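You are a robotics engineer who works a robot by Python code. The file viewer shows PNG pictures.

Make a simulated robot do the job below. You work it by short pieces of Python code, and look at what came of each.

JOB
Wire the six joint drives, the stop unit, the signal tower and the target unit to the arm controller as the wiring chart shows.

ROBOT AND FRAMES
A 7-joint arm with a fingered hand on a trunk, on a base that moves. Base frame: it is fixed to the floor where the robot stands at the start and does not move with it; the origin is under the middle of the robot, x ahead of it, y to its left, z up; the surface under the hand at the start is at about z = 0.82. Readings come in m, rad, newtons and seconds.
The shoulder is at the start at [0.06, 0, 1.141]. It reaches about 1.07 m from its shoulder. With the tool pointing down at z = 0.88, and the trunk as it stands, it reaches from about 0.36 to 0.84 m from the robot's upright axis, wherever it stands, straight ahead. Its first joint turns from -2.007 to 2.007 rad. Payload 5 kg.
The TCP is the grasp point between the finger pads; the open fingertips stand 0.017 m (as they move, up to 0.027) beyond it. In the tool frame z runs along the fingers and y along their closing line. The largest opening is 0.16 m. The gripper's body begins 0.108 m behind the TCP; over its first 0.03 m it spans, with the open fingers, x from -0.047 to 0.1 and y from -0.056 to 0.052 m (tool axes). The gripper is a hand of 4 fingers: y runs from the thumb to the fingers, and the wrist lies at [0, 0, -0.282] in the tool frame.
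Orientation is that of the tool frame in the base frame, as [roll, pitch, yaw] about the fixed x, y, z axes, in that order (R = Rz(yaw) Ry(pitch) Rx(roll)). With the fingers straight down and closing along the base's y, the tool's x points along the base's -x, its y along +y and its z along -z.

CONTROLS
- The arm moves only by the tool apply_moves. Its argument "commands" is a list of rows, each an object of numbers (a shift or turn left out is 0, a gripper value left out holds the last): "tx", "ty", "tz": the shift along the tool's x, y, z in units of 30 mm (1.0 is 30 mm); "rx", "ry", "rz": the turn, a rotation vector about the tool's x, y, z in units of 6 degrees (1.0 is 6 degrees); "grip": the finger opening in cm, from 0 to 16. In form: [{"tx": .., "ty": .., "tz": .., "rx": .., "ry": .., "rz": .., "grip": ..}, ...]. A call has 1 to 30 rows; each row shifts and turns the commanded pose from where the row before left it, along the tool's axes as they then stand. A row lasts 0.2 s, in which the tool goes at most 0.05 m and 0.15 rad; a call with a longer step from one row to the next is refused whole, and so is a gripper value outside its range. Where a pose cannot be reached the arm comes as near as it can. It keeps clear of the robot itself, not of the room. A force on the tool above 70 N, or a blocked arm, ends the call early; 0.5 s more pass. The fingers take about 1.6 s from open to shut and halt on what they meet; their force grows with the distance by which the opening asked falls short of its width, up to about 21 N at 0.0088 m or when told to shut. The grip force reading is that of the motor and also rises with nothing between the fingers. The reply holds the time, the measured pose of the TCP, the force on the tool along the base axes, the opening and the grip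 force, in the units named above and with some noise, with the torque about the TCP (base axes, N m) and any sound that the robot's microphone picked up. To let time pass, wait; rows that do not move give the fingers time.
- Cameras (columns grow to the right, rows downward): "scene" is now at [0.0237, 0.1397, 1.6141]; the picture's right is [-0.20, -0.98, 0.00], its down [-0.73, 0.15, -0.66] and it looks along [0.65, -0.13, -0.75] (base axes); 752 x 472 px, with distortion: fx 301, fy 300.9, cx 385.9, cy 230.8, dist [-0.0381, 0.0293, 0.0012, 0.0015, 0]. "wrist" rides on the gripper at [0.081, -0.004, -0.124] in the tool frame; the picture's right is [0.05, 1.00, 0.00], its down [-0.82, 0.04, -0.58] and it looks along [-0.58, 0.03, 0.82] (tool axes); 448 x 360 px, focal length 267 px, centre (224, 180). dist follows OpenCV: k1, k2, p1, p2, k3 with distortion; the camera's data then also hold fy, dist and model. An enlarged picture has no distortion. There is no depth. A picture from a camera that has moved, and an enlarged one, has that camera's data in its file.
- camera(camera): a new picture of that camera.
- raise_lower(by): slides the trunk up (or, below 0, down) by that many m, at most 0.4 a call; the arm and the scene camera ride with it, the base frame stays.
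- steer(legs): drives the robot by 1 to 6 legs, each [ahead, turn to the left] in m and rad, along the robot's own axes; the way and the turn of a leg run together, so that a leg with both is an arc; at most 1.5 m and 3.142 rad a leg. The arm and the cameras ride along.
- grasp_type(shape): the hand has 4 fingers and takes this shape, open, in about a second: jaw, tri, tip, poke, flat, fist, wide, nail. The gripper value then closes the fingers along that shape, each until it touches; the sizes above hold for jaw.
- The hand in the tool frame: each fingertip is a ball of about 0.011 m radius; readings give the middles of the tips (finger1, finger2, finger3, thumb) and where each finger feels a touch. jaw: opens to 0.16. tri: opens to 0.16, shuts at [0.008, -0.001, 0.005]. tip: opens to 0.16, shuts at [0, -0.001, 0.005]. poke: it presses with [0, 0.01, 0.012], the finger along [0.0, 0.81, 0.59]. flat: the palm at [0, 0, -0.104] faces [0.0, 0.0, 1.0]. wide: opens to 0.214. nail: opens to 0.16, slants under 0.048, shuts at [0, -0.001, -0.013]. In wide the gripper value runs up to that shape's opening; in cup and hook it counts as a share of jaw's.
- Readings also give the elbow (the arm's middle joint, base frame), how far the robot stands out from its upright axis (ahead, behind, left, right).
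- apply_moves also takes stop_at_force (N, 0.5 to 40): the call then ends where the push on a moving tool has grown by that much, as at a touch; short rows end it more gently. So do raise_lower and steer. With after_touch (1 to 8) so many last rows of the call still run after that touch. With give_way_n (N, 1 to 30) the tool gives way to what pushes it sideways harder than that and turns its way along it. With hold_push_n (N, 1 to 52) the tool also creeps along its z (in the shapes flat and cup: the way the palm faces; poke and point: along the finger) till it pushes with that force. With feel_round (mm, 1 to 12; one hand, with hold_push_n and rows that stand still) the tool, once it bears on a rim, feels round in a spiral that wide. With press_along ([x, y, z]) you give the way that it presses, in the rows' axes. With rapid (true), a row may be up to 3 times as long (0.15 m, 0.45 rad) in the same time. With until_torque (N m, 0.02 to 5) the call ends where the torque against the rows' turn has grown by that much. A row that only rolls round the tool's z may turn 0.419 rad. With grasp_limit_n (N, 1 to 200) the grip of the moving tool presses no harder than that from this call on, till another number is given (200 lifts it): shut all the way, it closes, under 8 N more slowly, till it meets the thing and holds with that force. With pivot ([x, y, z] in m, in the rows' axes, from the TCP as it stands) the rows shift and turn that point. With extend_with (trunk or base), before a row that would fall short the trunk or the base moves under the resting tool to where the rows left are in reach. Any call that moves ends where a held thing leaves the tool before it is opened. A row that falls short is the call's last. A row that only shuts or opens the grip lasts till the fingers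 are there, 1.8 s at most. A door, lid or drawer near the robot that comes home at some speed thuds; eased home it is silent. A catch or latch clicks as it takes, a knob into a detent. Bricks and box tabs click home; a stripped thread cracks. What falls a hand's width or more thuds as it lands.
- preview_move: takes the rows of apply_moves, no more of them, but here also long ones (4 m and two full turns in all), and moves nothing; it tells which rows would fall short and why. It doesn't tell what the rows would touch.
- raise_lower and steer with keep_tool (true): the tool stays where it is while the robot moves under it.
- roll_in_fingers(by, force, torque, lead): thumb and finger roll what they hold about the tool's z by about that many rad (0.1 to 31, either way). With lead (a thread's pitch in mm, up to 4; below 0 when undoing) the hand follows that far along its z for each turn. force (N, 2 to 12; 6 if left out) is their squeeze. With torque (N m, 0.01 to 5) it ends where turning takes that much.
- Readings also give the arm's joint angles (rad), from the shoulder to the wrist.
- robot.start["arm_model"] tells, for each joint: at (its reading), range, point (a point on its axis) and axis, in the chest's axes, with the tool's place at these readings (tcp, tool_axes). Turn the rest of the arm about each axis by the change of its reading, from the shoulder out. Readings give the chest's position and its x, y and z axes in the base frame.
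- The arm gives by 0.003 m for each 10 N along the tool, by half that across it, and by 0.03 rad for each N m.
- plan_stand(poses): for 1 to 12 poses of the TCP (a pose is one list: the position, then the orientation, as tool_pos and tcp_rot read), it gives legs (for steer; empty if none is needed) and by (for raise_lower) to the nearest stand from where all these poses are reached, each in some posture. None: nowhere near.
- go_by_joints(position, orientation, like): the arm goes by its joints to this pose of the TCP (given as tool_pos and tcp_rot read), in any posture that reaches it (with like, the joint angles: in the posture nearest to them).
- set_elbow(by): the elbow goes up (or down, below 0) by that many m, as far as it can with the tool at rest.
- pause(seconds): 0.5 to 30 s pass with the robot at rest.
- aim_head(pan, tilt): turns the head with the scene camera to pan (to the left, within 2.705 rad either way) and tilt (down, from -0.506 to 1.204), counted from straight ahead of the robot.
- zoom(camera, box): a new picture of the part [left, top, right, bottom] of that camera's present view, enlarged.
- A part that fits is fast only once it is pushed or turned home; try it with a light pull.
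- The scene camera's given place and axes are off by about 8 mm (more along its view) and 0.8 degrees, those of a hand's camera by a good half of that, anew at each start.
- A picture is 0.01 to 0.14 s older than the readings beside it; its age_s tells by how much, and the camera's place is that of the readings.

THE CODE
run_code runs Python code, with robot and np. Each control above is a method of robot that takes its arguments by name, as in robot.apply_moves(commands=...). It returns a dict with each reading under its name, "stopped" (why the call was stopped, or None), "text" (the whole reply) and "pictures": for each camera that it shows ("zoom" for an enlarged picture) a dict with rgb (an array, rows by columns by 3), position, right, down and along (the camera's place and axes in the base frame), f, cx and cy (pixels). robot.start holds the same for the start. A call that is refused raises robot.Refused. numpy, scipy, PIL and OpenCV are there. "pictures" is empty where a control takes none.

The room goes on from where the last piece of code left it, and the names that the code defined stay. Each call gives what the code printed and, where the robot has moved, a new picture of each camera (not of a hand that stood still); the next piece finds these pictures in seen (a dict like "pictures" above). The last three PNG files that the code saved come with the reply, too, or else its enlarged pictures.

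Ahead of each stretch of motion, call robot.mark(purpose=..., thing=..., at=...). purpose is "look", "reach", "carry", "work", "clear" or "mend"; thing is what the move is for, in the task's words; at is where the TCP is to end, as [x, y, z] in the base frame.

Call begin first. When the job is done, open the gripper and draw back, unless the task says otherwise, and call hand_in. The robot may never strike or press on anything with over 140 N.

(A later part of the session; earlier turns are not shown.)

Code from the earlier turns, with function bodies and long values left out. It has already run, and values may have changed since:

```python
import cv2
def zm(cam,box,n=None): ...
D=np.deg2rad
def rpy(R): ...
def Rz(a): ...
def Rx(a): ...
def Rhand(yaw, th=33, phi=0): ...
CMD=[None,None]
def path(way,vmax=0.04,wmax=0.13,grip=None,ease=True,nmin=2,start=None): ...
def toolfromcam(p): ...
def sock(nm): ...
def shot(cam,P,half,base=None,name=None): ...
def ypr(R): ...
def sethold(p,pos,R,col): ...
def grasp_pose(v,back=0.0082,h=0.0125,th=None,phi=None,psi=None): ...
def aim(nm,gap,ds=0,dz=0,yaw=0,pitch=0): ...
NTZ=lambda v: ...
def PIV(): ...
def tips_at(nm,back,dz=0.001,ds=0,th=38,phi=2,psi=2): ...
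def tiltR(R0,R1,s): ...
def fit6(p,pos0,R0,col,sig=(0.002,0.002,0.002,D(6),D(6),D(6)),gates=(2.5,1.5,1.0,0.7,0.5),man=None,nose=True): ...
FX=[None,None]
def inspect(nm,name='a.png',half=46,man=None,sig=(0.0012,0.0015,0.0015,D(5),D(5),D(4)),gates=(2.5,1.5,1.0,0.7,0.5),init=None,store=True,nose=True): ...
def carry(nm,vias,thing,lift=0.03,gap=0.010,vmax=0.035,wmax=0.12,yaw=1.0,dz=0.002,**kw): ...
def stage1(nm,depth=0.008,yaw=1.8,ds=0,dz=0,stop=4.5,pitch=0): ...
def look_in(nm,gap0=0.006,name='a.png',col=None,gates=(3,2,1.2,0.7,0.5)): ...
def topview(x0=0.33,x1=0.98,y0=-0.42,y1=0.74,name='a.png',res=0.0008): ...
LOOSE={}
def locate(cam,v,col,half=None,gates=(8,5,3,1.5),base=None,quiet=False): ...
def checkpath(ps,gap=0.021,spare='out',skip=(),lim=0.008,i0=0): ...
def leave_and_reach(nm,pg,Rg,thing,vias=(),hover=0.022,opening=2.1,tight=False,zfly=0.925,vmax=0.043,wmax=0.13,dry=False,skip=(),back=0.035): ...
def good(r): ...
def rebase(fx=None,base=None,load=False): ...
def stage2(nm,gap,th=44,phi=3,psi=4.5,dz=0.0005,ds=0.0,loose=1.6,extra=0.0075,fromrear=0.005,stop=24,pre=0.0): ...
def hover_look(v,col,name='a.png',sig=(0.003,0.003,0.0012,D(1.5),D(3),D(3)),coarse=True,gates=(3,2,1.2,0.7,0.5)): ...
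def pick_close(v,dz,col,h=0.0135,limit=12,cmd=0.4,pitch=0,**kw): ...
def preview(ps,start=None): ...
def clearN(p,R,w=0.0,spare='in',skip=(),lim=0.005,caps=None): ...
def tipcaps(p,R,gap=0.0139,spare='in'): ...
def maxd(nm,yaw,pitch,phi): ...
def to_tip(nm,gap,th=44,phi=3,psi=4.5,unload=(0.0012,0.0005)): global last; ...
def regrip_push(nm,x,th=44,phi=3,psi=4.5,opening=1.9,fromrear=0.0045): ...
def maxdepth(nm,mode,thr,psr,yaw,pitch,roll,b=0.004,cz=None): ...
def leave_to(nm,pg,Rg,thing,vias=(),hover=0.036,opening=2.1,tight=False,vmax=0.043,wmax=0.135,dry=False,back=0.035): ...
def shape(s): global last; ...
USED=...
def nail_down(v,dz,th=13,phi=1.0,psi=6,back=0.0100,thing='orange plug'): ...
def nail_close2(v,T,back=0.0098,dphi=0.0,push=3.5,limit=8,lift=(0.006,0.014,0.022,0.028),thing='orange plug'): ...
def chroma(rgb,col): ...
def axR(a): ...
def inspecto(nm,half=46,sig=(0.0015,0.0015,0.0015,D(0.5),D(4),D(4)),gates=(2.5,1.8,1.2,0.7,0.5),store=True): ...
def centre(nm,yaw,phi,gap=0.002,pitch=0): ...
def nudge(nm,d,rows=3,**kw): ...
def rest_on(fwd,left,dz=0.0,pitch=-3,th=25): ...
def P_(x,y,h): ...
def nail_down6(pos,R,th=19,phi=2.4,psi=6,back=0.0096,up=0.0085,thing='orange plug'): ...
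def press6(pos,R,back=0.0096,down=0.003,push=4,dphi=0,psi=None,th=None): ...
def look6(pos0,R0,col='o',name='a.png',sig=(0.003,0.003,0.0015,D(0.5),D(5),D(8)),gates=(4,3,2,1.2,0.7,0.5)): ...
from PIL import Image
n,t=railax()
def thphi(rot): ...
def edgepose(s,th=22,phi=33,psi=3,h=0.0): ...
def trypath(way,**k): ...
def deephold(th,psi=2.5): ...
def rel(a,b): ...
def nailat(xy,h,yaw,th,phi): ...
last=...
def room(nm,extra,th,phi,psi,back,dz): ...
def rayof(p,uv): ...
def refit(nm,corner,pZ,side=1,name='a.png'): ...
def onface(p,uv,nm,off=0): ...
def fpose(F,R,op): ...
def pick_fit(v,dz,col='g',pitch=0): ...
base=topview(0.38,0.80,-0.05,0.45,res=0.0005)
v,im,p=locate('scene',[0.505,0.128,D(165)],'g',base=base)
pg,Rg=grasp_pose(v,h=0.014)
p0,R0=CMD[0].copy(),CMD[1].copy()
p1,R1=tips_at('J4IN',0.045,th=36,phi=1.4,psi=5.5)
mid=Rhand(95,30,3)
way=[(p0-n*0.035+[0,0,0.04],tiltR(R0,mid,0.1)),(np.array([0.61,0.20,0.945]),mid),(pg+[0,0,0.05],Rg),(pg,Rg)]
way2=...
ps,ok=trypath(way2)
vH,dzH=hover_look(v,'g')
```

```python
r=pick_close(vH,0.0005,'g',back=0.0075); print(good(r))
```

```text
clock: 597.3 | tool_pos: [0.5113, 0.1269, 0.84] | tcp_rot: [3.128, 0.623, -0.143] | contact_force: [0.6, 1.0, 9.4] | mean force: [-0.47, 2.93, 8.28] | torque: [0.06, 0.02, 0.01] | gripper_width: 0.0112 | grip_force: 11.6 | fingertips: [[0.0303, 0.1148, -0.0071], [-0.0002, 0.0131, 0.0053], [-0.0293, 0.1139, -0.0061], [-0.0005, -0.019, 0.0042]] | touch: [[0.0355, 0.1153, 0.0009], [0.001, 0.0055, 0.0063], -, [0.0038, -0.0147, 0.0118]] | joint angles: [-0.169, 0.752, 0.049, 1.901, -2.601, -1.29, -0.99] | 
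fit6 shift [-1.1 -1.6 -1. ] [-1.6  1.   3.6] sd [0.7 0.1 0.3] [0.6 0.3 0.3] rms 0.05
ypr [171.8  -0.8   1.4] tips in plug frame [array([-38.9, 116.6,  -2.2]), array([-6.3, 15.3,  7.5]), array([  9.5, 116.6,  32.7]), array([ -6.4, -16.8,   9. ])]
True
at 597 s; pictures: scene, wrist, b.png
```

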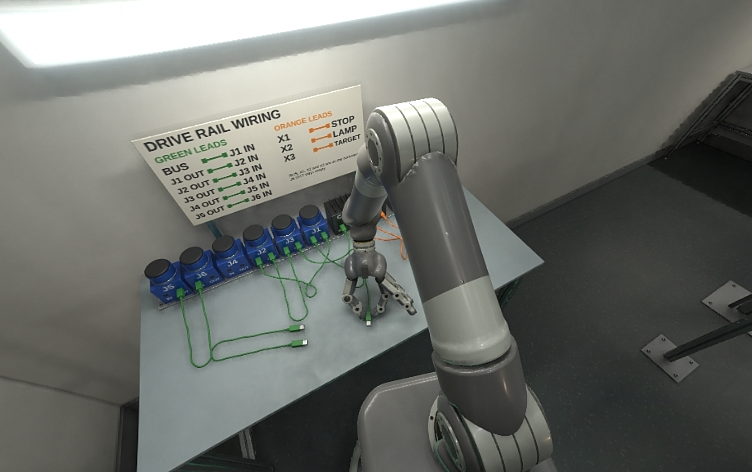

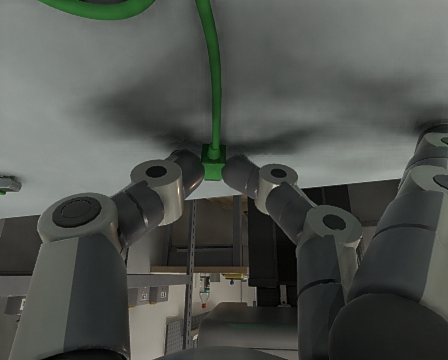

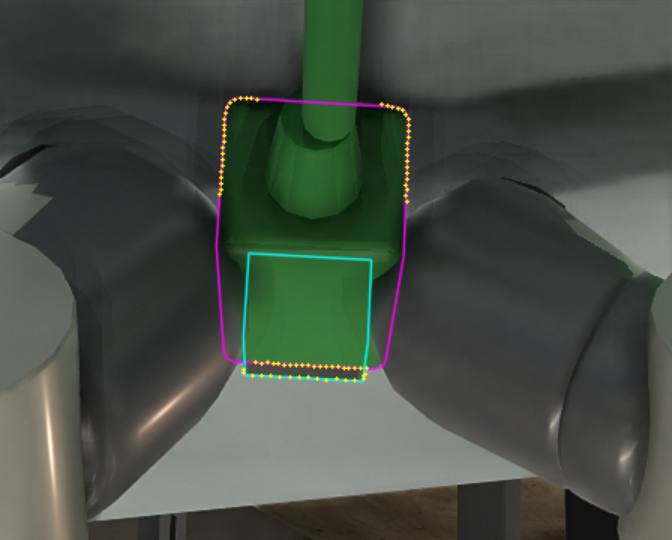

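```python
LOOSE.pop('G5b')
r=carry('J4IN',[((0.515,0.22,0.945),0.25),((0.56,0.40,0.95),0.68)],'green plug',gap=0.014,yaw=2.0,wmax=0.13)
if not r['stopped']: inspect('J4IN')
```

```text
clock: 602.8 | tool_pos: [0.6651, 0.505, 0.8769] | tcp_rot: [-3.112, 0.641, -2.78] | contact_force: [0.5, 0.0, -1.0] | torque: [0.0, -0.03, 0.01] | gripper_width: 0.0106 | grip_force: 5.7 | fingertips: [[0.0293, 0.1084, -0.0009], [0.0, 0.0145, 0.006], [-0.0298, 0.0936, 0.0054], [-0.0005, -0.019, 0.0042]] | touch: [-, [0.0024, 0.0063, 0.0074], -, [0.0013, -0.0094, 0.0069]] | joint angles: [-1.358, 0.846, -0.553, 1.742, -0.199, 0.166, -0.738] | 
fix: 7 labels 0 sockets ntz [-2.88 -0.02  0.31] deg [ 0.23  0.03 -0.02] rms [0.12 0.26] sock res []
fit6 shift [-0.2  0.1 -0.4] [-4.  -0.9 -0.5] sd [0.6 0.1 0.3] [0.6 0.3 0.4] rms 0.06
ypr [ 1.4  1.  -4.4] tip-sock n,t,z [-17.11   0.49  -1.34]
tips in plug frame [array([-35.1, 110. ,   2.1]), array([-5.9, 16. ,  8.4]), array([16.7, 94.3, 30.8]), array([ -6. , -17.5,   8.3])] f3 to face -30.49
at 603 s; pictures: scene, wrist, a.png
```

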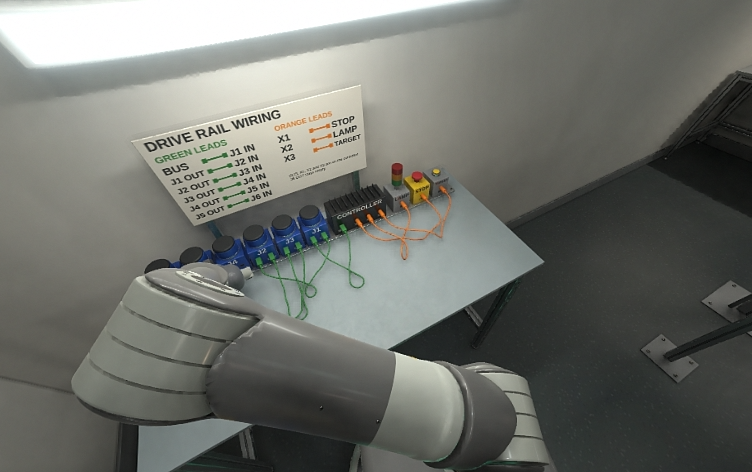

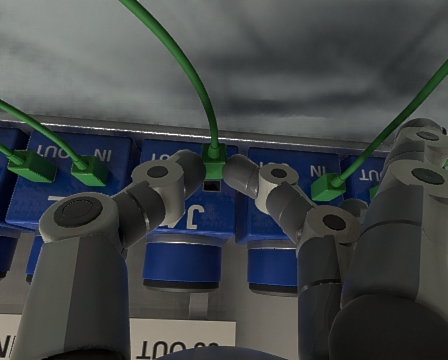

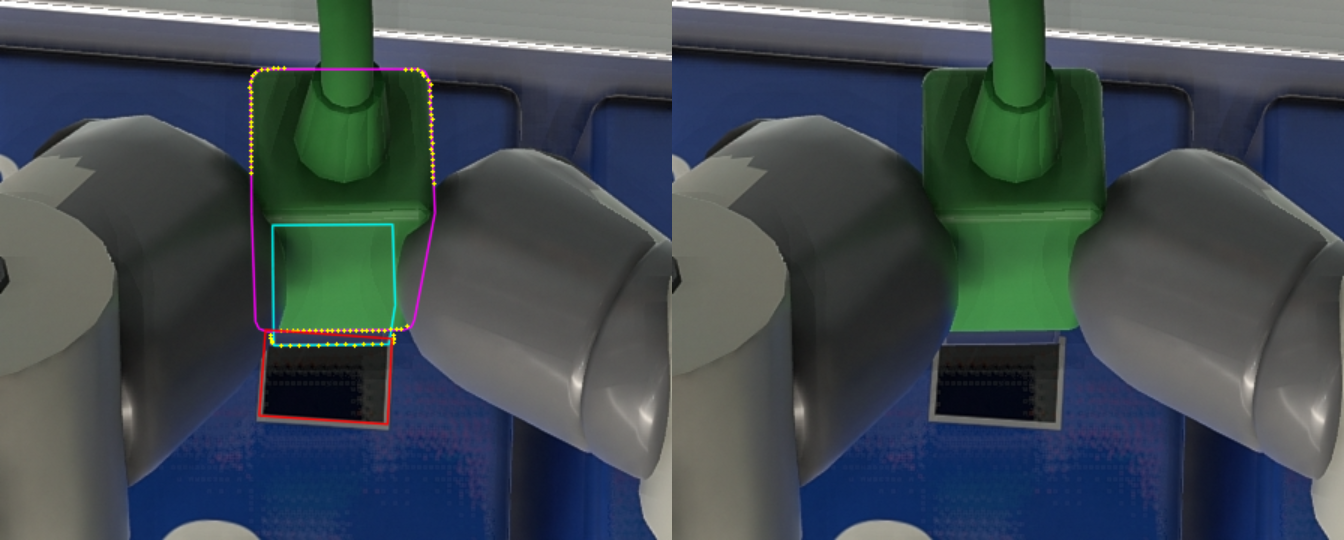

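```python
q=zm('wrist',[300,60,448,230]); Image.fromarray(cv2.resize(q['rgb'],None,fx=2,fy=2)).save('a.png')
for yw in (2.0,3.2):
    p1,R1=aim('J4IN',-0.0062,dz=0.0004,yaw=yw)
    print(thphi(rpy(R1)), clearN(p1,R1,skip=['J4IN'],lim=0.005,caps=tipcaps(p1,R1,0.0115,'in')),NTZ(p1+R1@np.array([-0.03,0.095,0.004])-sock('J4IN')),NTZ(p1+R1@np.array([0.03,0.095,0.004])-sock('J4IN')))
fx,base=FX; b=fx(base)
for uv in [(190,242),(260,246)]: print(onface(b,uv,'J4IN'))
print(last['text'])
```

```text
[17.9 35.8  4. ] [('f3', 'unit1', -1.6), ('f3', 'motor1', 3.4), ('f1', 'J6INtail', -5.0)] [ -8.37 -95.2   32.49] [-57.01 -94.74  -2.63]
[19.1 35.8  4. ] [('f3', 'unit1', 0.4), ('f1', 'J6INtail', -4.3)] [-10.36 -94.87  32.49] [-58.98 -93.4   -2.63]
[-0.   13.53 44.56]
[  0.   -38.56  44.77]
clock: 602.8
tool_pos: [0.6651, 0.505, 0.8769]
tcp_rot: [-3.112, 0.641, -2.78]
contact_force: [0.5, 0.0, -1.0]
torque: [0.0, -0.03, 0.01]
gripper_width: 0.0106
grip_force: 5.7
shape: tip
fingertips: [[0.0293, 0.1084, -0.0009], [0.0, 0.0145, 0.006], [-0.0298, 0.0936, 0.0054], [-0.0005, -0.019, 0.0042]]
touch: [-, [0.0024, 0.0063, 0.0074], -, [0.0013, -0.0094, 0.0069]]
joint angles: [-1.358, 0.846, -0.553, 1.742, -0.199, 0.166, -0.738]
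elbow: [0.2603, 0.3009, 1.3736]
joints allow a turn about the tool's z of: [5.061, -3.142]
trunk travel left (down, up): [-0.75, 0.24]
robot x, y, heading: [0.1154, 0.0024, -0.004]
stands out: [0.581, 0.302, 0.62, 0.345]
chest position: [0.1141, 0.0006, 1.1405]
chest axes: [[1.0, 0.0008, 0.0001], [-0.0008, 1.0, -0.0004], [-0.0001, 0.0004, 1.0]]
head pan, tilt: [-0.201, 0.846]
at 603 s; pictures: a.png
```

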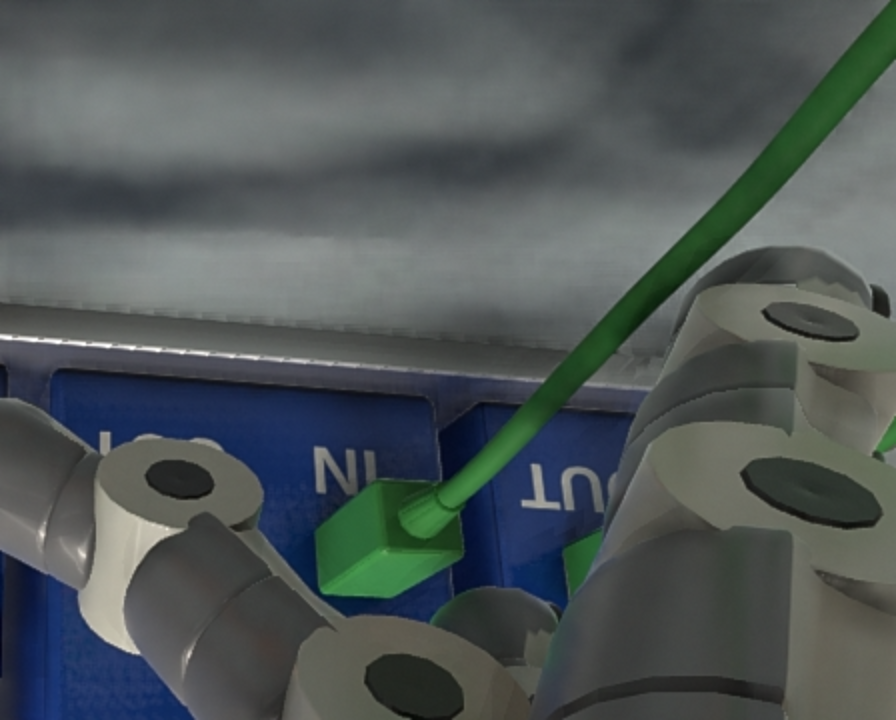

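```python
r=stage1('J4IN',depth=0.0078,dz=0.0004,yaw=3.1,stop=7.5)
x,pos,R=look_in('J4IN')
```

```text
clock: 604.7 | tool_pos: [0.6881, 0.5119, 0.8789] | tcp_rot: [3.072, 0.623, -2.81] | contact_force: [-4.2, -2.3, 1.1] | torque: [0.04, 0.04, 0.0] | gripper_width: 0.0097 | grip_force: 12.2 | fingertips: [[0.0301, 0.1027, 0.002], [0.0, 0.0145, 0.006], [-0.0301, 0.0958, 0.004], [0.0002, -0.0178, 0.0043]] | touch: [-, [0.0024, 0.0059, 0.0082], [-0.0382, 0.0952, 0.0102], [0.0008, -0.0094, 0.0069]] | joint angles: [-1.169, 0.812, -0.387, 1.703, -0.215, 0.131, -0.806] | 
fix: 12 labels 0 sockets ntz [-2.31  0.14  1.21] deg [0.11 0.01 0.01] rms [0.08 0.16] sock res []
tips to socket [array([ -61.2, -102. ,    0.3]), array([-28.3, -15.2,   9.5]), array([-10.6, -96.6,  33.4]), array([-27.3,  17.1,   8.9])]
J4IN gap mm 7.7 (sd 1.1) yaw,pitch,roll [ 0.5  0.7 -1.3] ds,dz [0.2 0.9] rms 0.04
by the hold: gap 8.0 tip [ 5.61 -0.99  0.99]
at 605 s; pictures: scene, wrist, a.png
```

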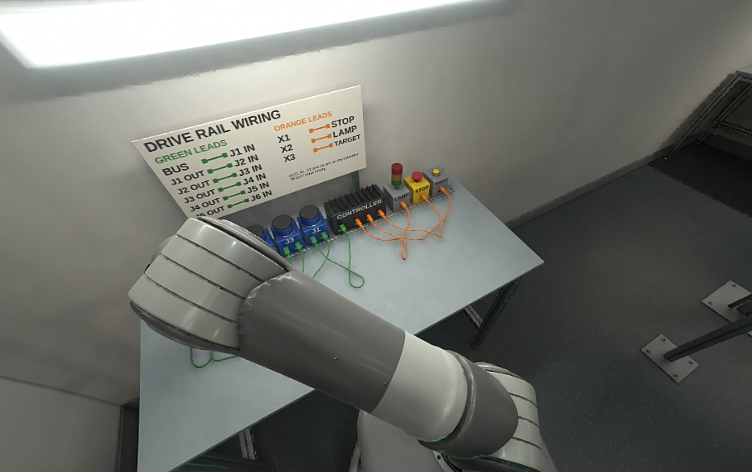

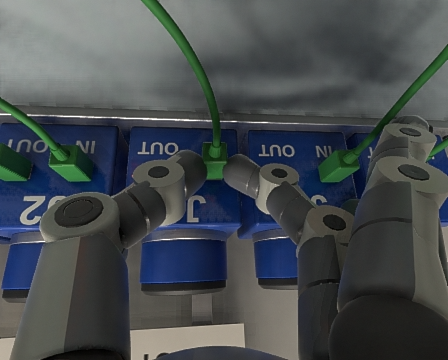

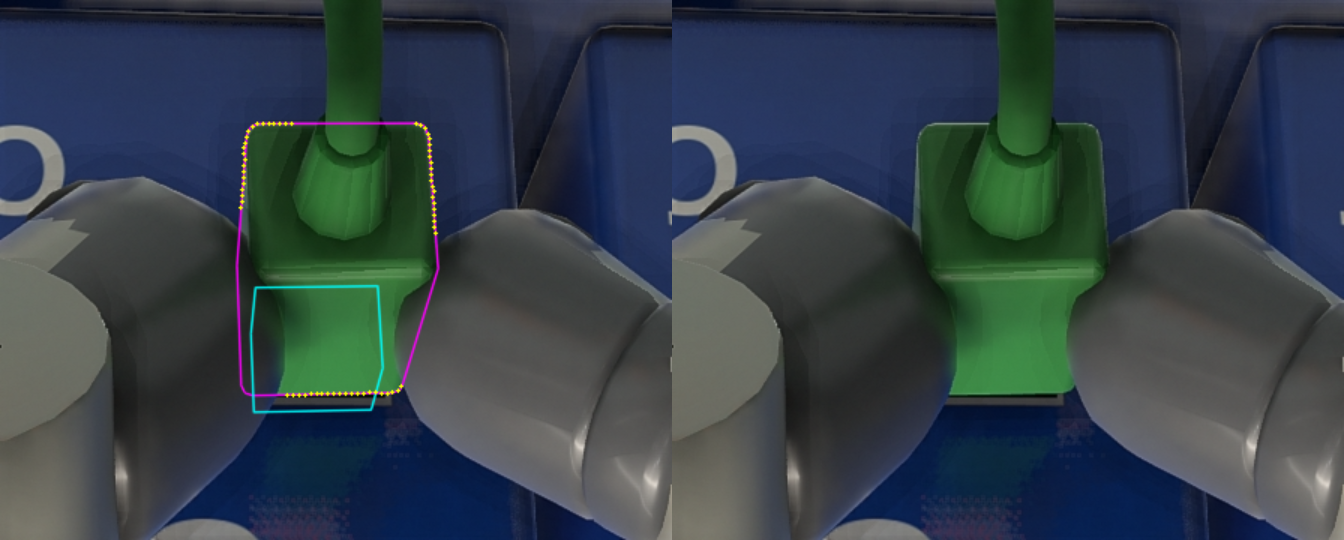

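```python
r=stage2('J4IN',0.0078,th=44,phi=5,psi=5.0,dz=0.0013,fromrear=0.005)
x,pos,R=look_in('J4IN',gap0=0.001,gates=(2,1.2,0.7))
```

```text
near: [] [('f1', 'J6INtail', np.float64(-0.1))]
clock: 608.0 | tool_pos: [0.6873, 0.5115, 0.8688] | tcp_rot: [3.057, 0.768, -2.75] | contact_force: [0.7, 0.9, 0.2] | mean force: [0.04, -0.19, 0.09] | torque: [0.0, 0.0, -0.01] | gripper_width: 0.0125 | grip_force: 21.0 | fingertips: [[0.0295, 0.1189, -0.0098], [0.0, 0.0145, 0.006], [-0.03, 0.1211, -0.0114], [-0.0001, -0.0195, 0.0041]] | touch: [-, [0.0003, 0.006, 0.0049], -, [-0.0006, -0.0087, 0.0053]] | joint angles: [-1.314, 0.871, -0.552, 1.82, -0.106, -0.185, -0.702] | 
clock: 609.6 | tool_pos: [0.6942, 0.5134, 0.8702] | tcp_rot: [3.056, 0.762, -2.747] | contact_force: [-13.5, -6.3, 0.7] | torque: [-0.01, 0.06, 0.04] | gripper_width: 0.0125 | grip_force: 21.2 | fingertips: [[0.0306, 0.0956, 0.0032], [-0.0007, 0.0135, 0.0059], [-0.03, 0.1001, 0.0029], [-0.0004, -0.0179, 0.0036]] | touch: [-, [0.0, 0.0069, 0.004], -, [-0.0002, -0.0087, 0.0048]] | joint angles: [-1.279, 0.874, -0.525, 1.791, -0.134, -0.162, -0.71] | heard: snap | 
went [7.15 0.24 1.4 ] force ntz [-14.7647   1.9859   0.7   ] ['heard: snap']
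pull: went [-0.7  -0.43 -0.3 ] force ntz [ 4.8858 -0.8827  1.2   ] [4.08, 2.06, 0.27] [] None
fix: 16 labels 0 sockets ntz [-2.47  0.05  1.51] deg [0.13 0.02 0.05] rms [0.07 0.22] sock res []
tips to socket [array([-59.7, -91.9, -13. ]), array([-23.3, -13.2,   1.4]), array([ -17.1, -100. ,   29.7]), array([-20.5,  18.2,   0.8])]
J4IN gap mm -2.3 (sd 1.3) yaw,pitch,roll [2.1 1.7 0. ] ds,dz [-0.   0.1] rms 0.06
by the hold: gap 1.5 tip [11.87 -2.56 -2.82]
at 611 s; pictures: scene, wrist, a.png
```

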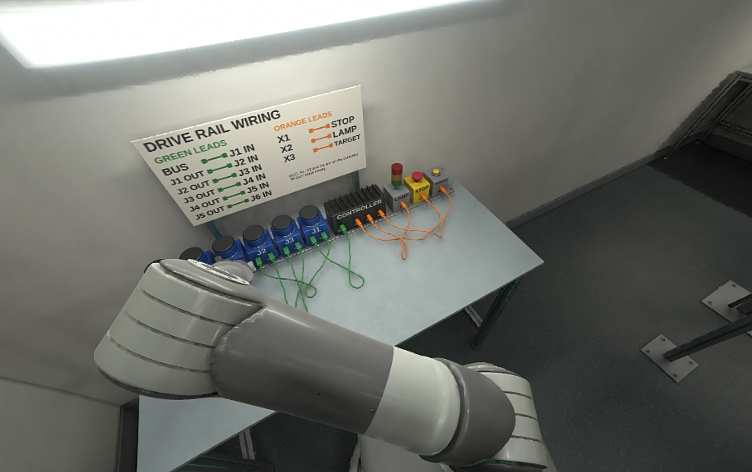

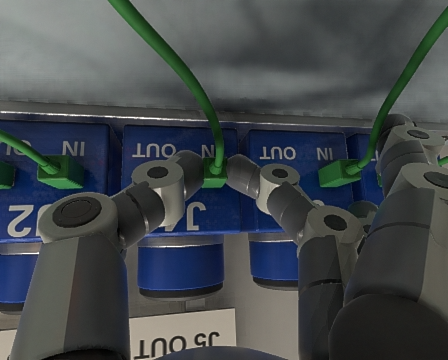

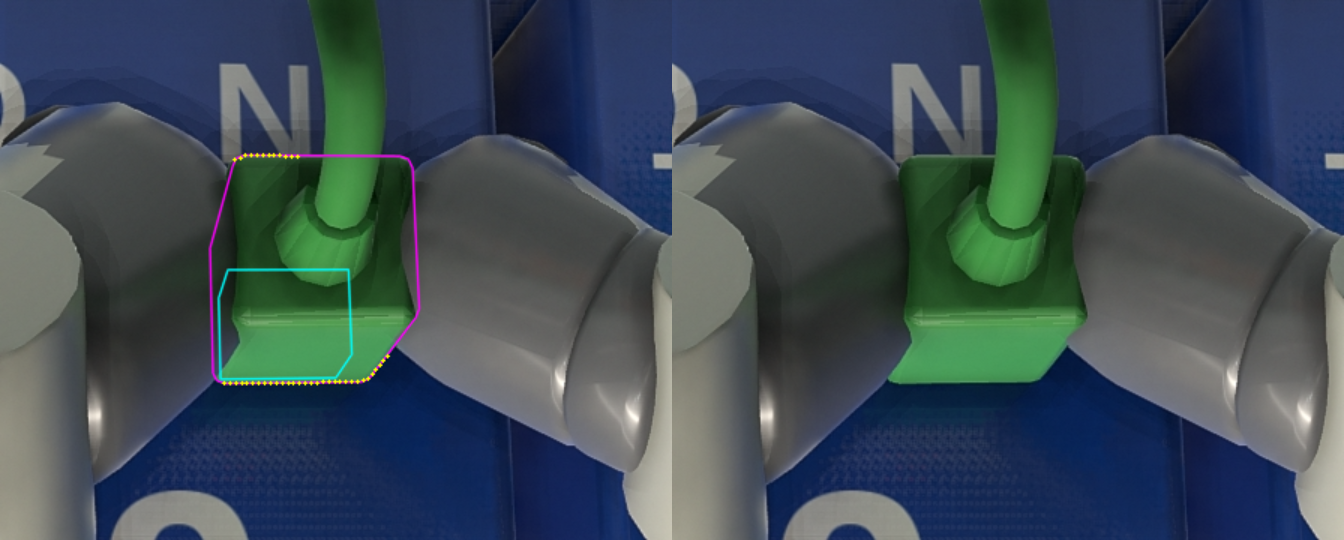

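```python
v=LOOSE['G2up']-[0.003,0,0]; pg,Rg=grasp_pose(v,h=0.014,psi=4)
rebase(); p0,R0=CMD[0].copy(),CMD[1].copy()
p1,R1=tips_at('J5IN',0.045,th=36,phi=1.4,psi=3)
p2,R2=tips_at('J5IN',0.022,th=46,phi=-9,psi=-5,dz=0.003)
way=[(p0-n*0.035+[0,0,0.04],tiltR(R0,Rg,0.06)),(np.array([0.585,0.43,0.94]),tiltR(R0,Rg,0.5)),(pg+[0,0,0.05],Rg),(pg,Rg)]
ps,ok=trypath(way)
way2=way+[(pg+[0,0,0.04],Rg),(np.array([0.56,0.52,0.95]),tiltR(Rg,R1,0.55)),(p1-n*0.03+[0,0,0.01],R1),(p1,R1),(p2,R2)]
ps,ok=trypath(way2)
U0=set(USED)
for th in (44,50):
  for phi in (-5,-9,-12):
    for psi in (0,-6):
      for fr,dz in ((0.0045,0.002),(0.0035,0.003)):
        p,R=tips_at('J5IN',0.0274-fr,dz=dz,th=th,phi=phi,psi=psi)
        print(th,phi,psi,fr,dz,clearN(p,R,skip=['J5IN'],lim=0.003,caps=tipcaps(p,R,0.0125,'in')))
```

```text
19 every row is in reach
38 every row is in reach
44 -5 0 0.0045 0.002 [('thumb', 'J5OUT', -1.3), ('thumb', 'J5OUTtail', 2.2)]
44 -5 0 0.0035 0.003 [('thumb', 'J5OUT', -0.7), ('thumb', 'J5OUTtail', 2.8)]
44 -5 -6 0.0045 0.002 [('thumb', 'J5OUT', 0.2)]
44 -5 -6 0.0035 0.003 [('thumb', 'J5OUT', 0.5)]
44 -9 0 0.0045 0.002 [('thumb', 'J5OUT', -0.0)]
44 -9 0 0.0035 0.003 [('thumb', 'J5OUT', 0.4)]
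44 -9 -6 0.0045 0.002 [('thumb', 'J5OUT', 1.1)]
44 -9 -6 0.0035 0.003 [('thumb', 'J5OUT', 1.5)]
44 -12 0 0.0045 0.002 [('thumb', 'J5OUT', 0.7)]
44 -12 0 0.0035 0.003 [('thumb', 'J5OUT', 1.1)]
44 -12 -6 0.0045 0.002 [('thumb', 'J5OUT', 1.9)]
44 -12 -6 0.0035 0.003 [('thumb', 'J5OUT', 2.1)]
50 -5 0 0.0045 0.002 [('thumb', 'J5OUT', -1.2), ('thumb', 'J5OUTtail', 1.7)]
50 -5 0 0.0035 0.003 [('thumb', 'J5OUT', -0.7), ('thumb', 'J5OUTtail', 1.9)]
50 -5 -6 0.0045 0.002 [('thumb', 'J5OUT', 0.4), ('thumb', 'J5OUTtail', 2.0)]
50 -5 -6 0.0035 0.003 [('thumb', 'J5OUT', 0.7), ('thumb', 'J5OUTtail', 2.9)]
50 -9 0 0.0045 0.002 [('thumb', 'J5OUT', 0.0)]
50 -9 0 0.0035 0.003 [('thumb', 'J5OUT', 0.4)]
50 -9 -6 0.0045 0.002 [('thumb', 'J5OUT', 1.3)]
50 -9 -6 0.0035 0.003 [('thumb', 'J5OUT', 1.7)]
50 -12 0 0.0045 0.002 [('f1', 'bench', 2.5), ('thumb', 'J5OUT', 0.8)]
50 -12 0 0.0035 0.003 [('thumb', 'J5OUT', 1.2)]
50 -12 -6 0.0045 0.002 [('f1', 'bench', 2.5), ('thumb', 'J5OUT', 2.0)]
50 -12 -6 0.0035 0.003 [('thumb', 'J5OUT', 2.2)]
at 611 s; pictures: scene, wrist
```

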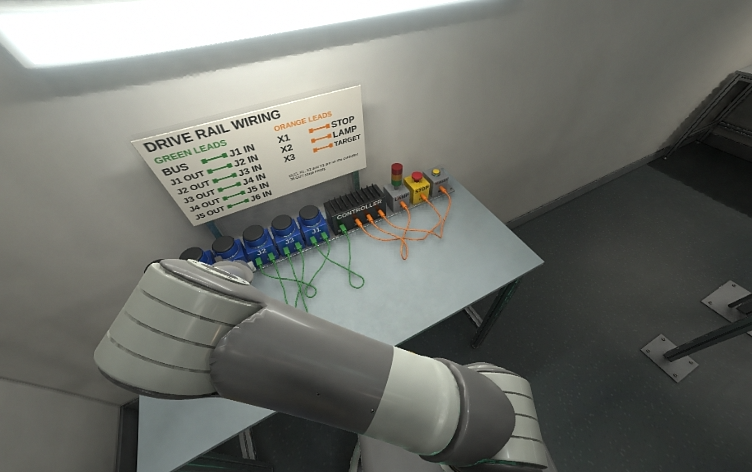

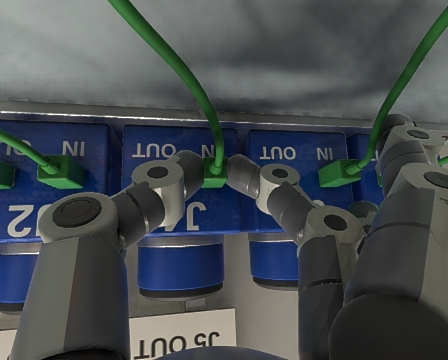

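```python
r=leave_and_reach('J4IN',pg,Rg,'first plug of the last green lead, for J5 IN',vias=[((0.585,0.43,0.94),0.5)],skip=['G2up','G2lo','J4IN'],hover=0.026)
vH,dzH=hover_look(v,'g')
```

```text
18 rows; near: {}
clock 616.8 | stopped None | tool_pos [0.5102, 0.3434, 0.8657] | contact_force [0.4, -0.7, -0.1] | gripper_width 0.0213 | joint angles [-1.681, 1.203, -1.052, 1.583, 0.063, 1.555, 0.045]
plug [0.5109 0.3344] shift mm [3.3 0.5] dz mm 0.2 roll,pitch [ 0.2 -1. ] yaw -92.6 (was -92.2) rms 0.06 sd [0.1 0.7 0.4]
at 617 s; pictures: scene, wrist, a.png
```

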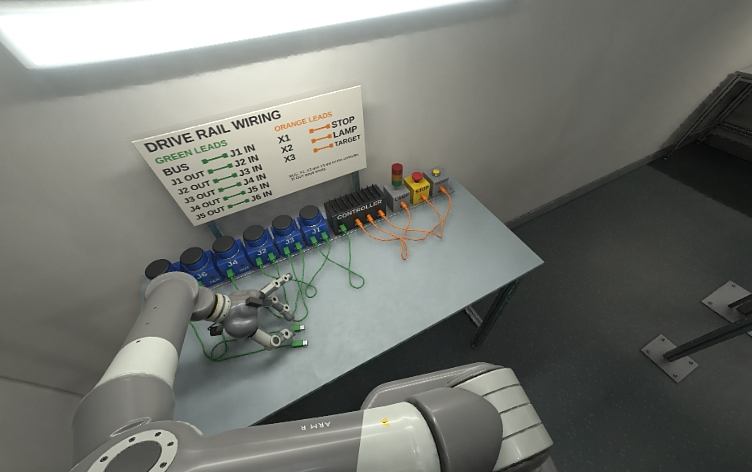

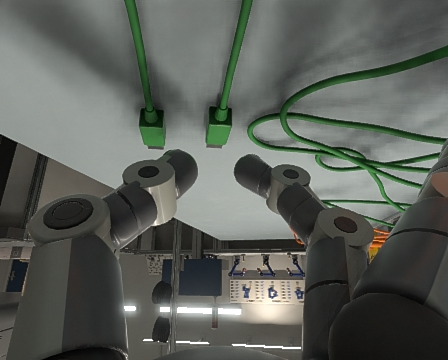

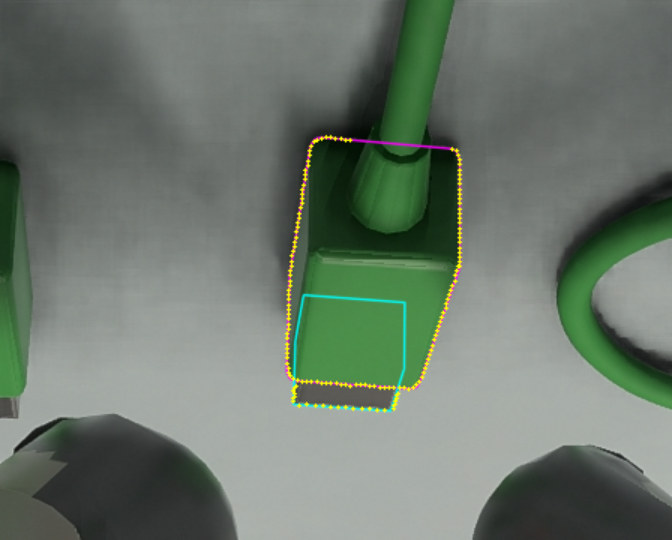

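```python
LOOSE['G2up']=vH
r=pick_close(vH,0.0001,'g',back=0.008,psi=3.0,th=34,phi=0.8); print(good(r))
```

```text
clock: 619.2 | tool_pos: [0.5106, 0.3458, 0.8399] | tcp_rot: [3.13, 0.595, 1.578] | contact_force: [-0.9, 0.0, 4.4] | mean force: [-1.8, -0.28, 5.05] | torque: [0.03, -0.07, 0.02] | gripper_width: 0.0109 | grip_force: 11.8 | fingertips: [[0.0294, 0.1156, -0.0057], [0.0003, 0.0128, 0.0055], [-0.0297, 0.1147, -0.0075], [-0.0003, -0.0186, 0.004]] | touch: [[0.0362, 0.1148, 0.0005], [0.0011, 0.0045, 0.0063], -, [0.0031, -0.013, 0.009]] | joint angles: [-1.644, 1.225, -1.019, 1.573, 0.126, 1.522, 0.066] | 
fit6 shift [-4.9  0.8  0.9] [ 0.2  0.8 -3.7] sd [1.9 0.1 0.8] [0.9 0.5 0.4] rms 0.12
ypr [-93.7  -1.    3.2] tips in plug frame [array([-43.1, 110.5,  -8. ]), array([-4.9, 10.9,  4.7]), array([  4. , 115.1,  27.4]), array([ -2.8, -20.3,   7.8])]
True
at 619 s; pictures: scene, wrist, b.png
```

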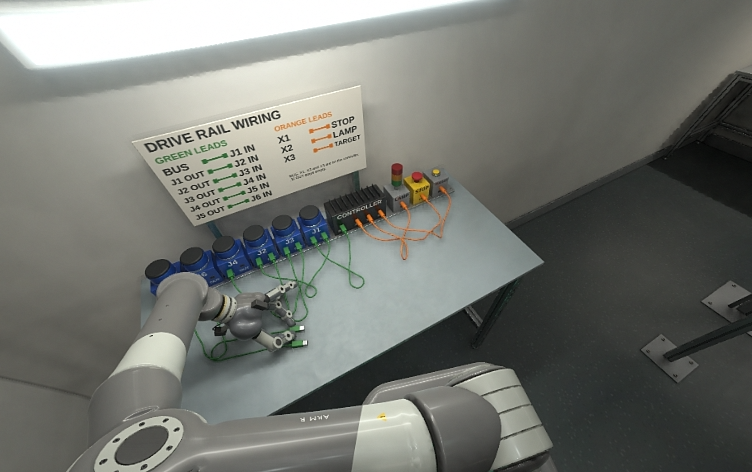

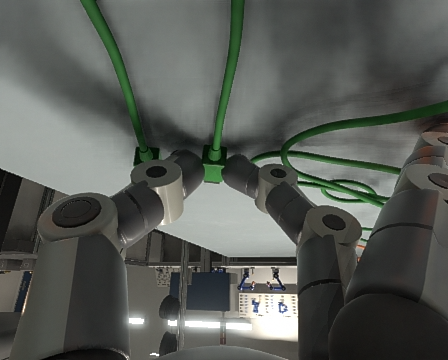

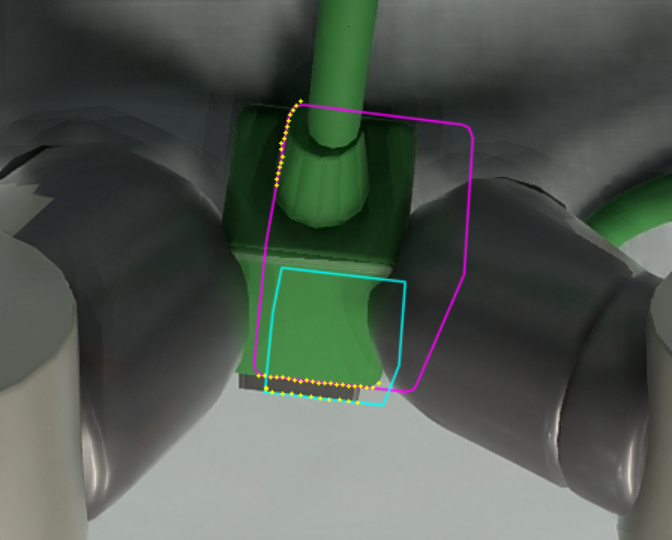

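```python
base=robot.camera(camera='wrist')['pictures']['wrist']; pT,RT=toolfromcam(base)
mid=pT+RT@(np.array(last['fingertips'][1])+np.array(last['fingertips'][3]))/2
R0=Rz(vH[2]+D(0))@Rx(D(3)); pos0=mid-R0@np.array([-0.008,-0.0012,0.008])
p=shot('wrist',pT+RT@np.array([0,0,0.01]),45,base)
pos,R,im=fit6(p,pos0,R0,'g',sig=(0.002,0.002,0.0015,D(3),D(3),D(3)))
sethold(p,pos,R,'g')
print('ypr',ypr(R).round(1),'tips in plug frame',[(R.T@(pT+RT@np.array(t)-pos)*1000).round(1) for t in last['fingertips']])
Image.fromarray(cv2.resize(im,None,fx=1.5,fy=1.5)).save('b.png')
```

```text
fit6 shift [-0.4 -0.1  0.2] [1.4 0.8 1.9] sd [0.7 0.1 0.3] [0.6 0.3 0.3] rms 0.06
ypr [-90.6  -0.7   4.5] tips in plug frame [array([-40.8, 116.2,  -8.9]), array([-7.9, 14.9,  5.8]), array([  6.6, 119. ,  26.3]), array([ -7.5, -16.3,   9.6])]
at 619 s; pictures: b.png
```

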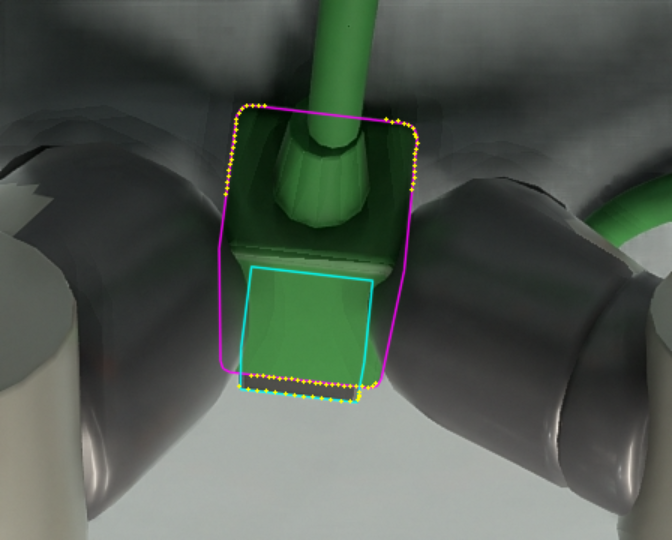

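```python
LOOSE.pop('G2up')
vias=[((0.555,0.42,0.945),0.25),((0.58,0.55,0.955),0.68)]
rebase(); p0,R0=CMD[0].copy(),CMD[1].copy(); p1,R1=aim('J5IN',0.014,yaw=0,dz=0.002)
way=[(p0+[0,0,0.045],R0)]+[(np.array(p),tiltR(R0,R1,s)) for p,s in vias]+[(p1-n*0.022+[0,0,0.008],R1),(p1,R1)]
bad=checkpath(path(way,vmax=0.03,wmax=0.1),gap=0.0115,spare='in',lim=0.012,i0=3); print(bad)
if all(d>0 for d,i in bad.values()):
    r=carry('J5IN',vias,'green plug',gap=0.014,yaw=0.0,lift=0.045)
    if not r['stopped']: inspect('J5IN')
```

```text
{('thumb', 'J5OUTtail'): (8.6, 23)}
clock: 623.7 | tool_pos: [0.6099, 0.6752, 0.882] | tcp_rot: [-3.055, 0.609, -2.758] | contact_force: [0.1, -0.2, -0.5] | torque: [0.01, -0.03, 0.03] | gripper_width: 0.0088 | grip_force: 5.1 | fingertips: [[0.03, 0.0946, 0.0036], [-0.0003, 0.0143, 0.0073], [-0.0295, 0.0947, 0.0047], [-0.0003, -0.0186, 0.004]] | touch: [-, [0.0011, 0.0065, 0.0064], -, [0.001, -0.0086, 0.007]] | joint angles: [-1.499, 1.129, -0.649, 1.166, -0.087, 0.696, -0.887] | 
fix: 6 labels 1 sockets ntz [-3.09  1.96 -0.5 ] deg [ 0.2   0.09 -0.16] rms [0.15 0.19] sock res [[0.14, -0.22]]
fit6 shift [-0.2  0.3 -0.6] [-1.1 -0.2 -1. ] sd [0.6 0.1 0.3] [0.6 0.3 0.3] rms 0.07
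ypr [-0.8  0.5 -0.7] tip-sock n,t,z [-17.9    1.67   3.81]
tips in plug frame [array([-37. ,  94.1, -12.8]), array([-6.6, 15.9,  5.5]), array([12.4, 98.1, 20. ]), array([ -7. , -16.9,   9.9])] f3 to face -31.6
at 624 s; pictures: scene, wrist, a.png
```

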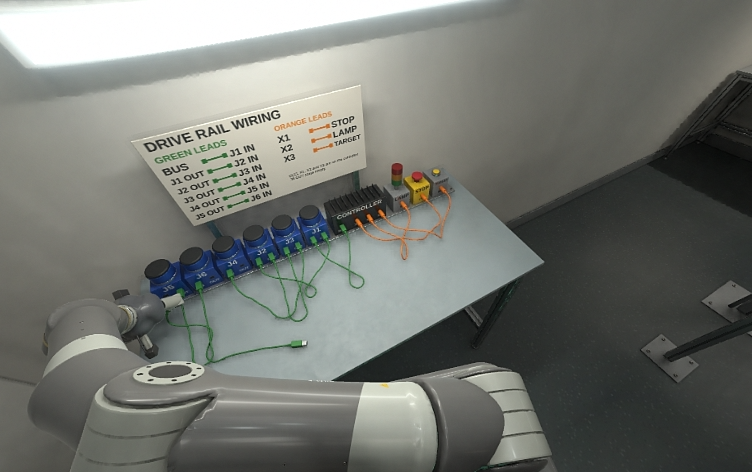

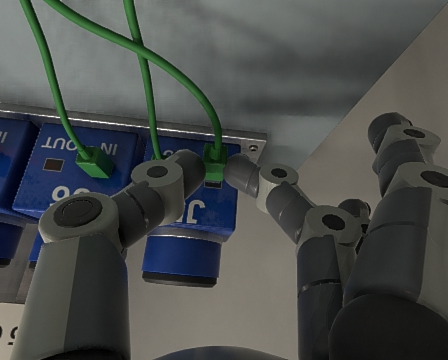

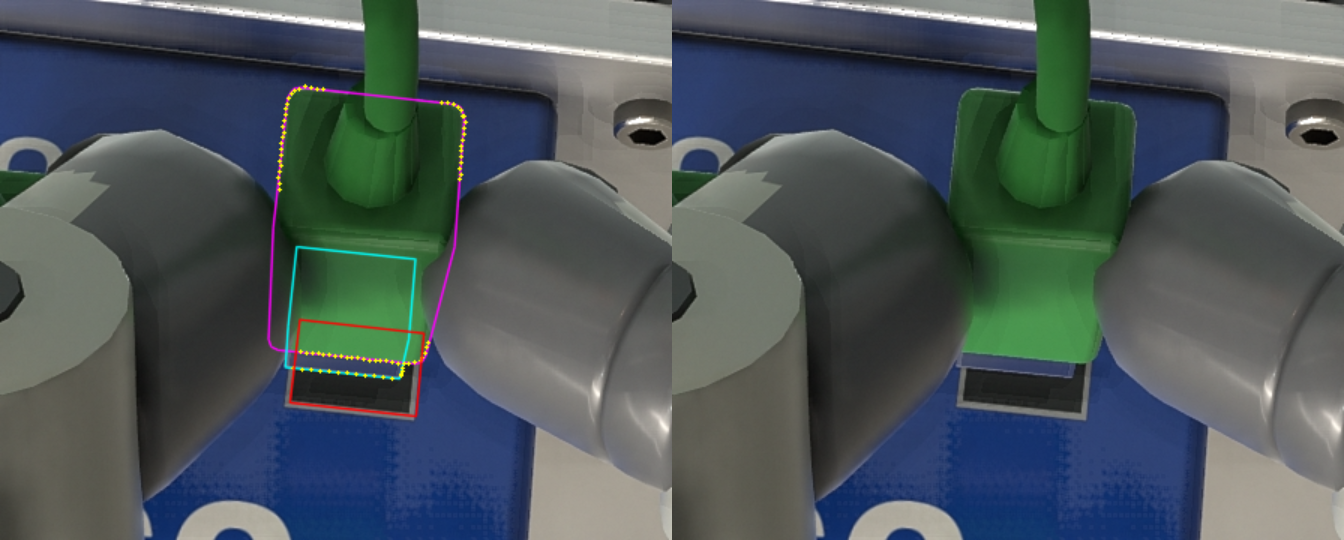

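```python
p1,R1=aim('J5IN',-0.0065,ds=0.0002,dz=0.0004,yaw=0.0)
o=clearN(p1,R1,skip=['J5IN'],lim=0.005,caps=tipcaps(p1,R1,0.0115,'in')); print(thphi(rpy(R1)),o)
if all(d>0 for a,b,d in o):
    r=stage1('J5IN',depth=0.0083,ds=0.0002,dz=0.0004,yaw=0.0,stop=7.5)
    x,pos,R=look_in('J5IN')
```

```text
[21.9 34.6 -3.6] [('thumb', 'J5OUT', 2.7)]
clock: 625.6 | tool_pos: [0.6343, 0.6825, 0.8802] | tcp_rot: [-3.078, 0.601, -2.76] | contact_force: [-3.0, -0.7, 0.1] | torque: [-0.02, 0.04, 0.02] | gripper_width: 0.0094 | grip_force: 12.2 | fingertips: [[0.03, 0.0946, 0.0036], [0.0002, 0.0139, 0.0058], [-0.0295, 0.0947, 0.0047], [-0.0003, -0.0186, 0.004]] | touch: [-, [0.001, 0.0064, 0.0056], -, [0.0007, -0.0092, 0.007]] | joint angles: [-1.426, 1.157, -0.611, 1.075, -0.086, 0.723, -0.932] | 
fix: 8 labels 1 sockets ntz [-2.97  0.97  0.09] deg [ 0.13  0.03 -0.09] rms [0.18 0.18] sock res [[0.24, -0.17]]
tips to socket [array([-57.6, -95.1, -12.1]), array([-28.7, -16.4,   7.2]), array([ -8.1, -98.9,  20.7]), array([-28. ,  15.9,  10.7])]
J5IN gap mm 7.6 (sd 1.1) yaw,pitch,roll [-2.6 -0.5 -0.7] ds,dz [0.6 0.4] rms 0.06
by the hold: gap 7.3 tip [ 6.32 -0.79  0.73]
at 626 s; pictures: scene, wrist, a.png
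```

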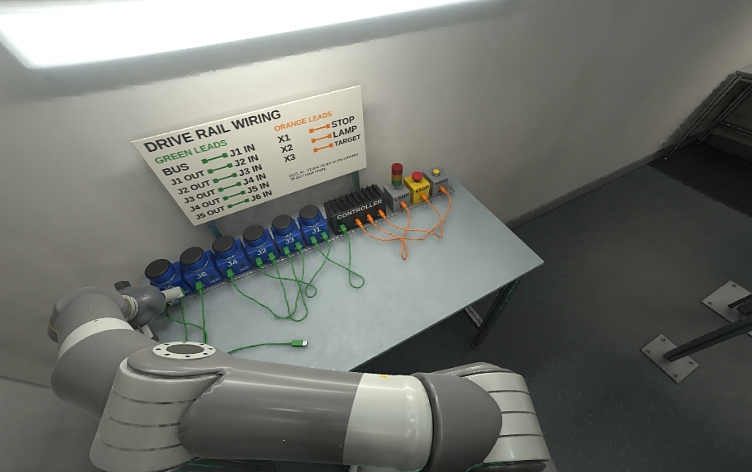

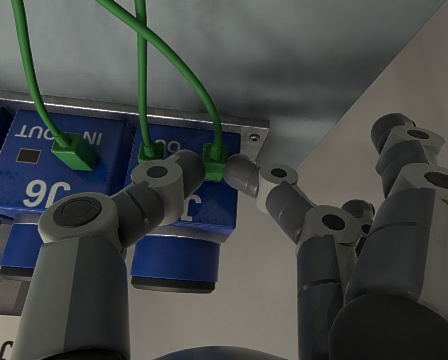

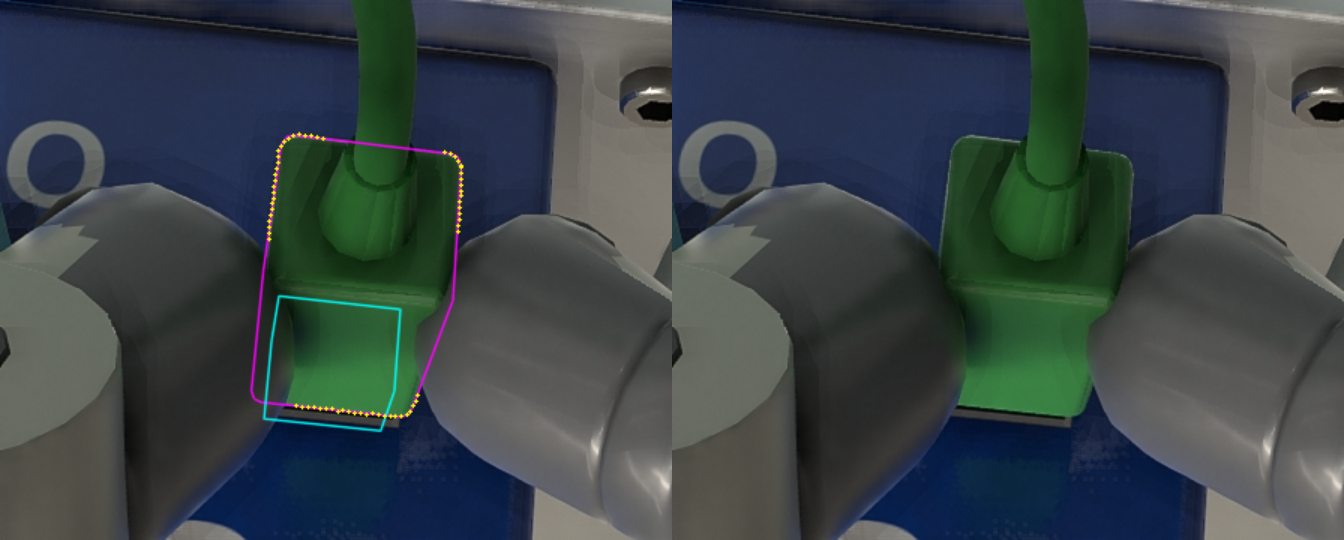

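```python
for th,phi,psi,fr,dz,ds in [(44,-9,-2,0.0048,0.0025,0),(44,-9,-4,0.0048,0.0025,-0.0004),(44,-10,-4,0.0045,0.003,-0.0004),(42,-11,-3,0.0045,0.003,-0.0004)]:
    p2,R2=tips_at('J5IN',0.0075+0.0274-fr,dz=dz,ds=ds,th=th,phi=phi,psi=psi)
    print(th,phi,psi,clearN(p2,R2,skip=['J5IN'],lim=0.004,caps=tipcaps(p2,R2,0.0185,'out')),clearN(p2+n*0.0075,R2,skip=['J5IN'],lim=0.004,caps=tipcaps(p2+n*0.0075,R2,0.0135,'in')),[NTZ(p2+R2@np.array(tt)-sock('J5IN')).round(1) for tt in ([0,0.0137,0.006],[0,-0.0185,0.004])])
```

```text
44 -9 -2 [('thumb', 'J5OUT', 0.3), ('thumb', 'J5OUTtail', 2.8)] [('thumb', 'J5OUT', -0.1)] [array([-27.2, -13.7,  -0. ]), array([-33.2,  17.6,   5. ])]
44 -9 -4 [('thumb', 'J5OUT', 1.1), ('thumb', 'J5OUTtail', 3.4)] [('thumb', 'J5OUT', 0.7)] [array([-26.7, -14. ,  -0. ]), array([-33.8,  17.1,   5. ])]
44 -10 -4 [('thumb', 'J5OUT', 1.4), ('thumb', 'J5OUTtail', 3.8)] [('thumb', 'J5OUT', 1.1)] [array([-26.8, -13.9,   0.3]), array([-34.3,  17. ,   5.7])]
42 -11 -3 [('thumb', 'J5OUT', 1.3), ('thumb', 'J5OUTtail', 3.9)] [('thumb', 'J5OUT', 1.1)] [array([-27. , -13.9,   0. ]), array([-34.1,  17. ,   6.1])]
at 626 s; pictures: none, as the robot has not moved
```

```python
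r=stage2('J5IN',0.0075,th=44,phi=-9,psi=-1.5,dz=0.0022,ds=-0.0004,fromrear=0.0051,loose=1.55)
x,pos,R=look_in('J5IN',gap0=0.001,gates=(2,1.2,0.7))
```

```text
near: [('thumb', 'J5OUT', np.float64(0.6))] [('thumb', 'J5OUT', np.float64(0.5))]
clock: 629.0 | tool_pos: [0.6344, 0.6808, 0.8732] | tcp_rot: [-2.983, 0.772, -2.859] | contact_force: [-1.5, 1.3, 0.1] | mean force: [-1.12, 1.01, 0.0] | torque: [0.01, 0.04, 0.07] | gripper_width: 0.0128 | grip_force: 9.5 | fingertips: [[0.0304, 0.1041, -0.0001], [0.0002, 0.0139, 0.0058], [-0.0294, 0.1059, 0.0002], [-0.0003, -0.0204, 0.0039]] | touch: [-, [-0.0002, 0.0071, 0.0073], -, [0.001, -0.0096, 0.0022]] | joint angles: [-1.567, 1.314, -0.827, 1.009, -0.157, 0.817, -0.646] | 
GRIP?
fix: 10 labels 1 sockets ntz [-2.56 -0.56  0.69] deg [ 0.21  0.08 -0.16] rms [0.14 0.16] sock res [[0.22, -0.18]]
tips to socket [array([ -40.3, -104.1,  -26.5]), array([-26.7, -13.7,   0.3]), array([   2.8, -104.8,   14.9]), array([-32.2,  19.8,   5.8])]
J5IN gap mm 15.2 (sd 3.6) yaw,pitch,roll [-3.6 -4.2 -1.5] ds,dz [0.2 0.4] rms 0.29
by the hold: gap 7.3 tip [5.91 7.5  0.92]
at 629 s; pictures: scene, wrist, a.png
```

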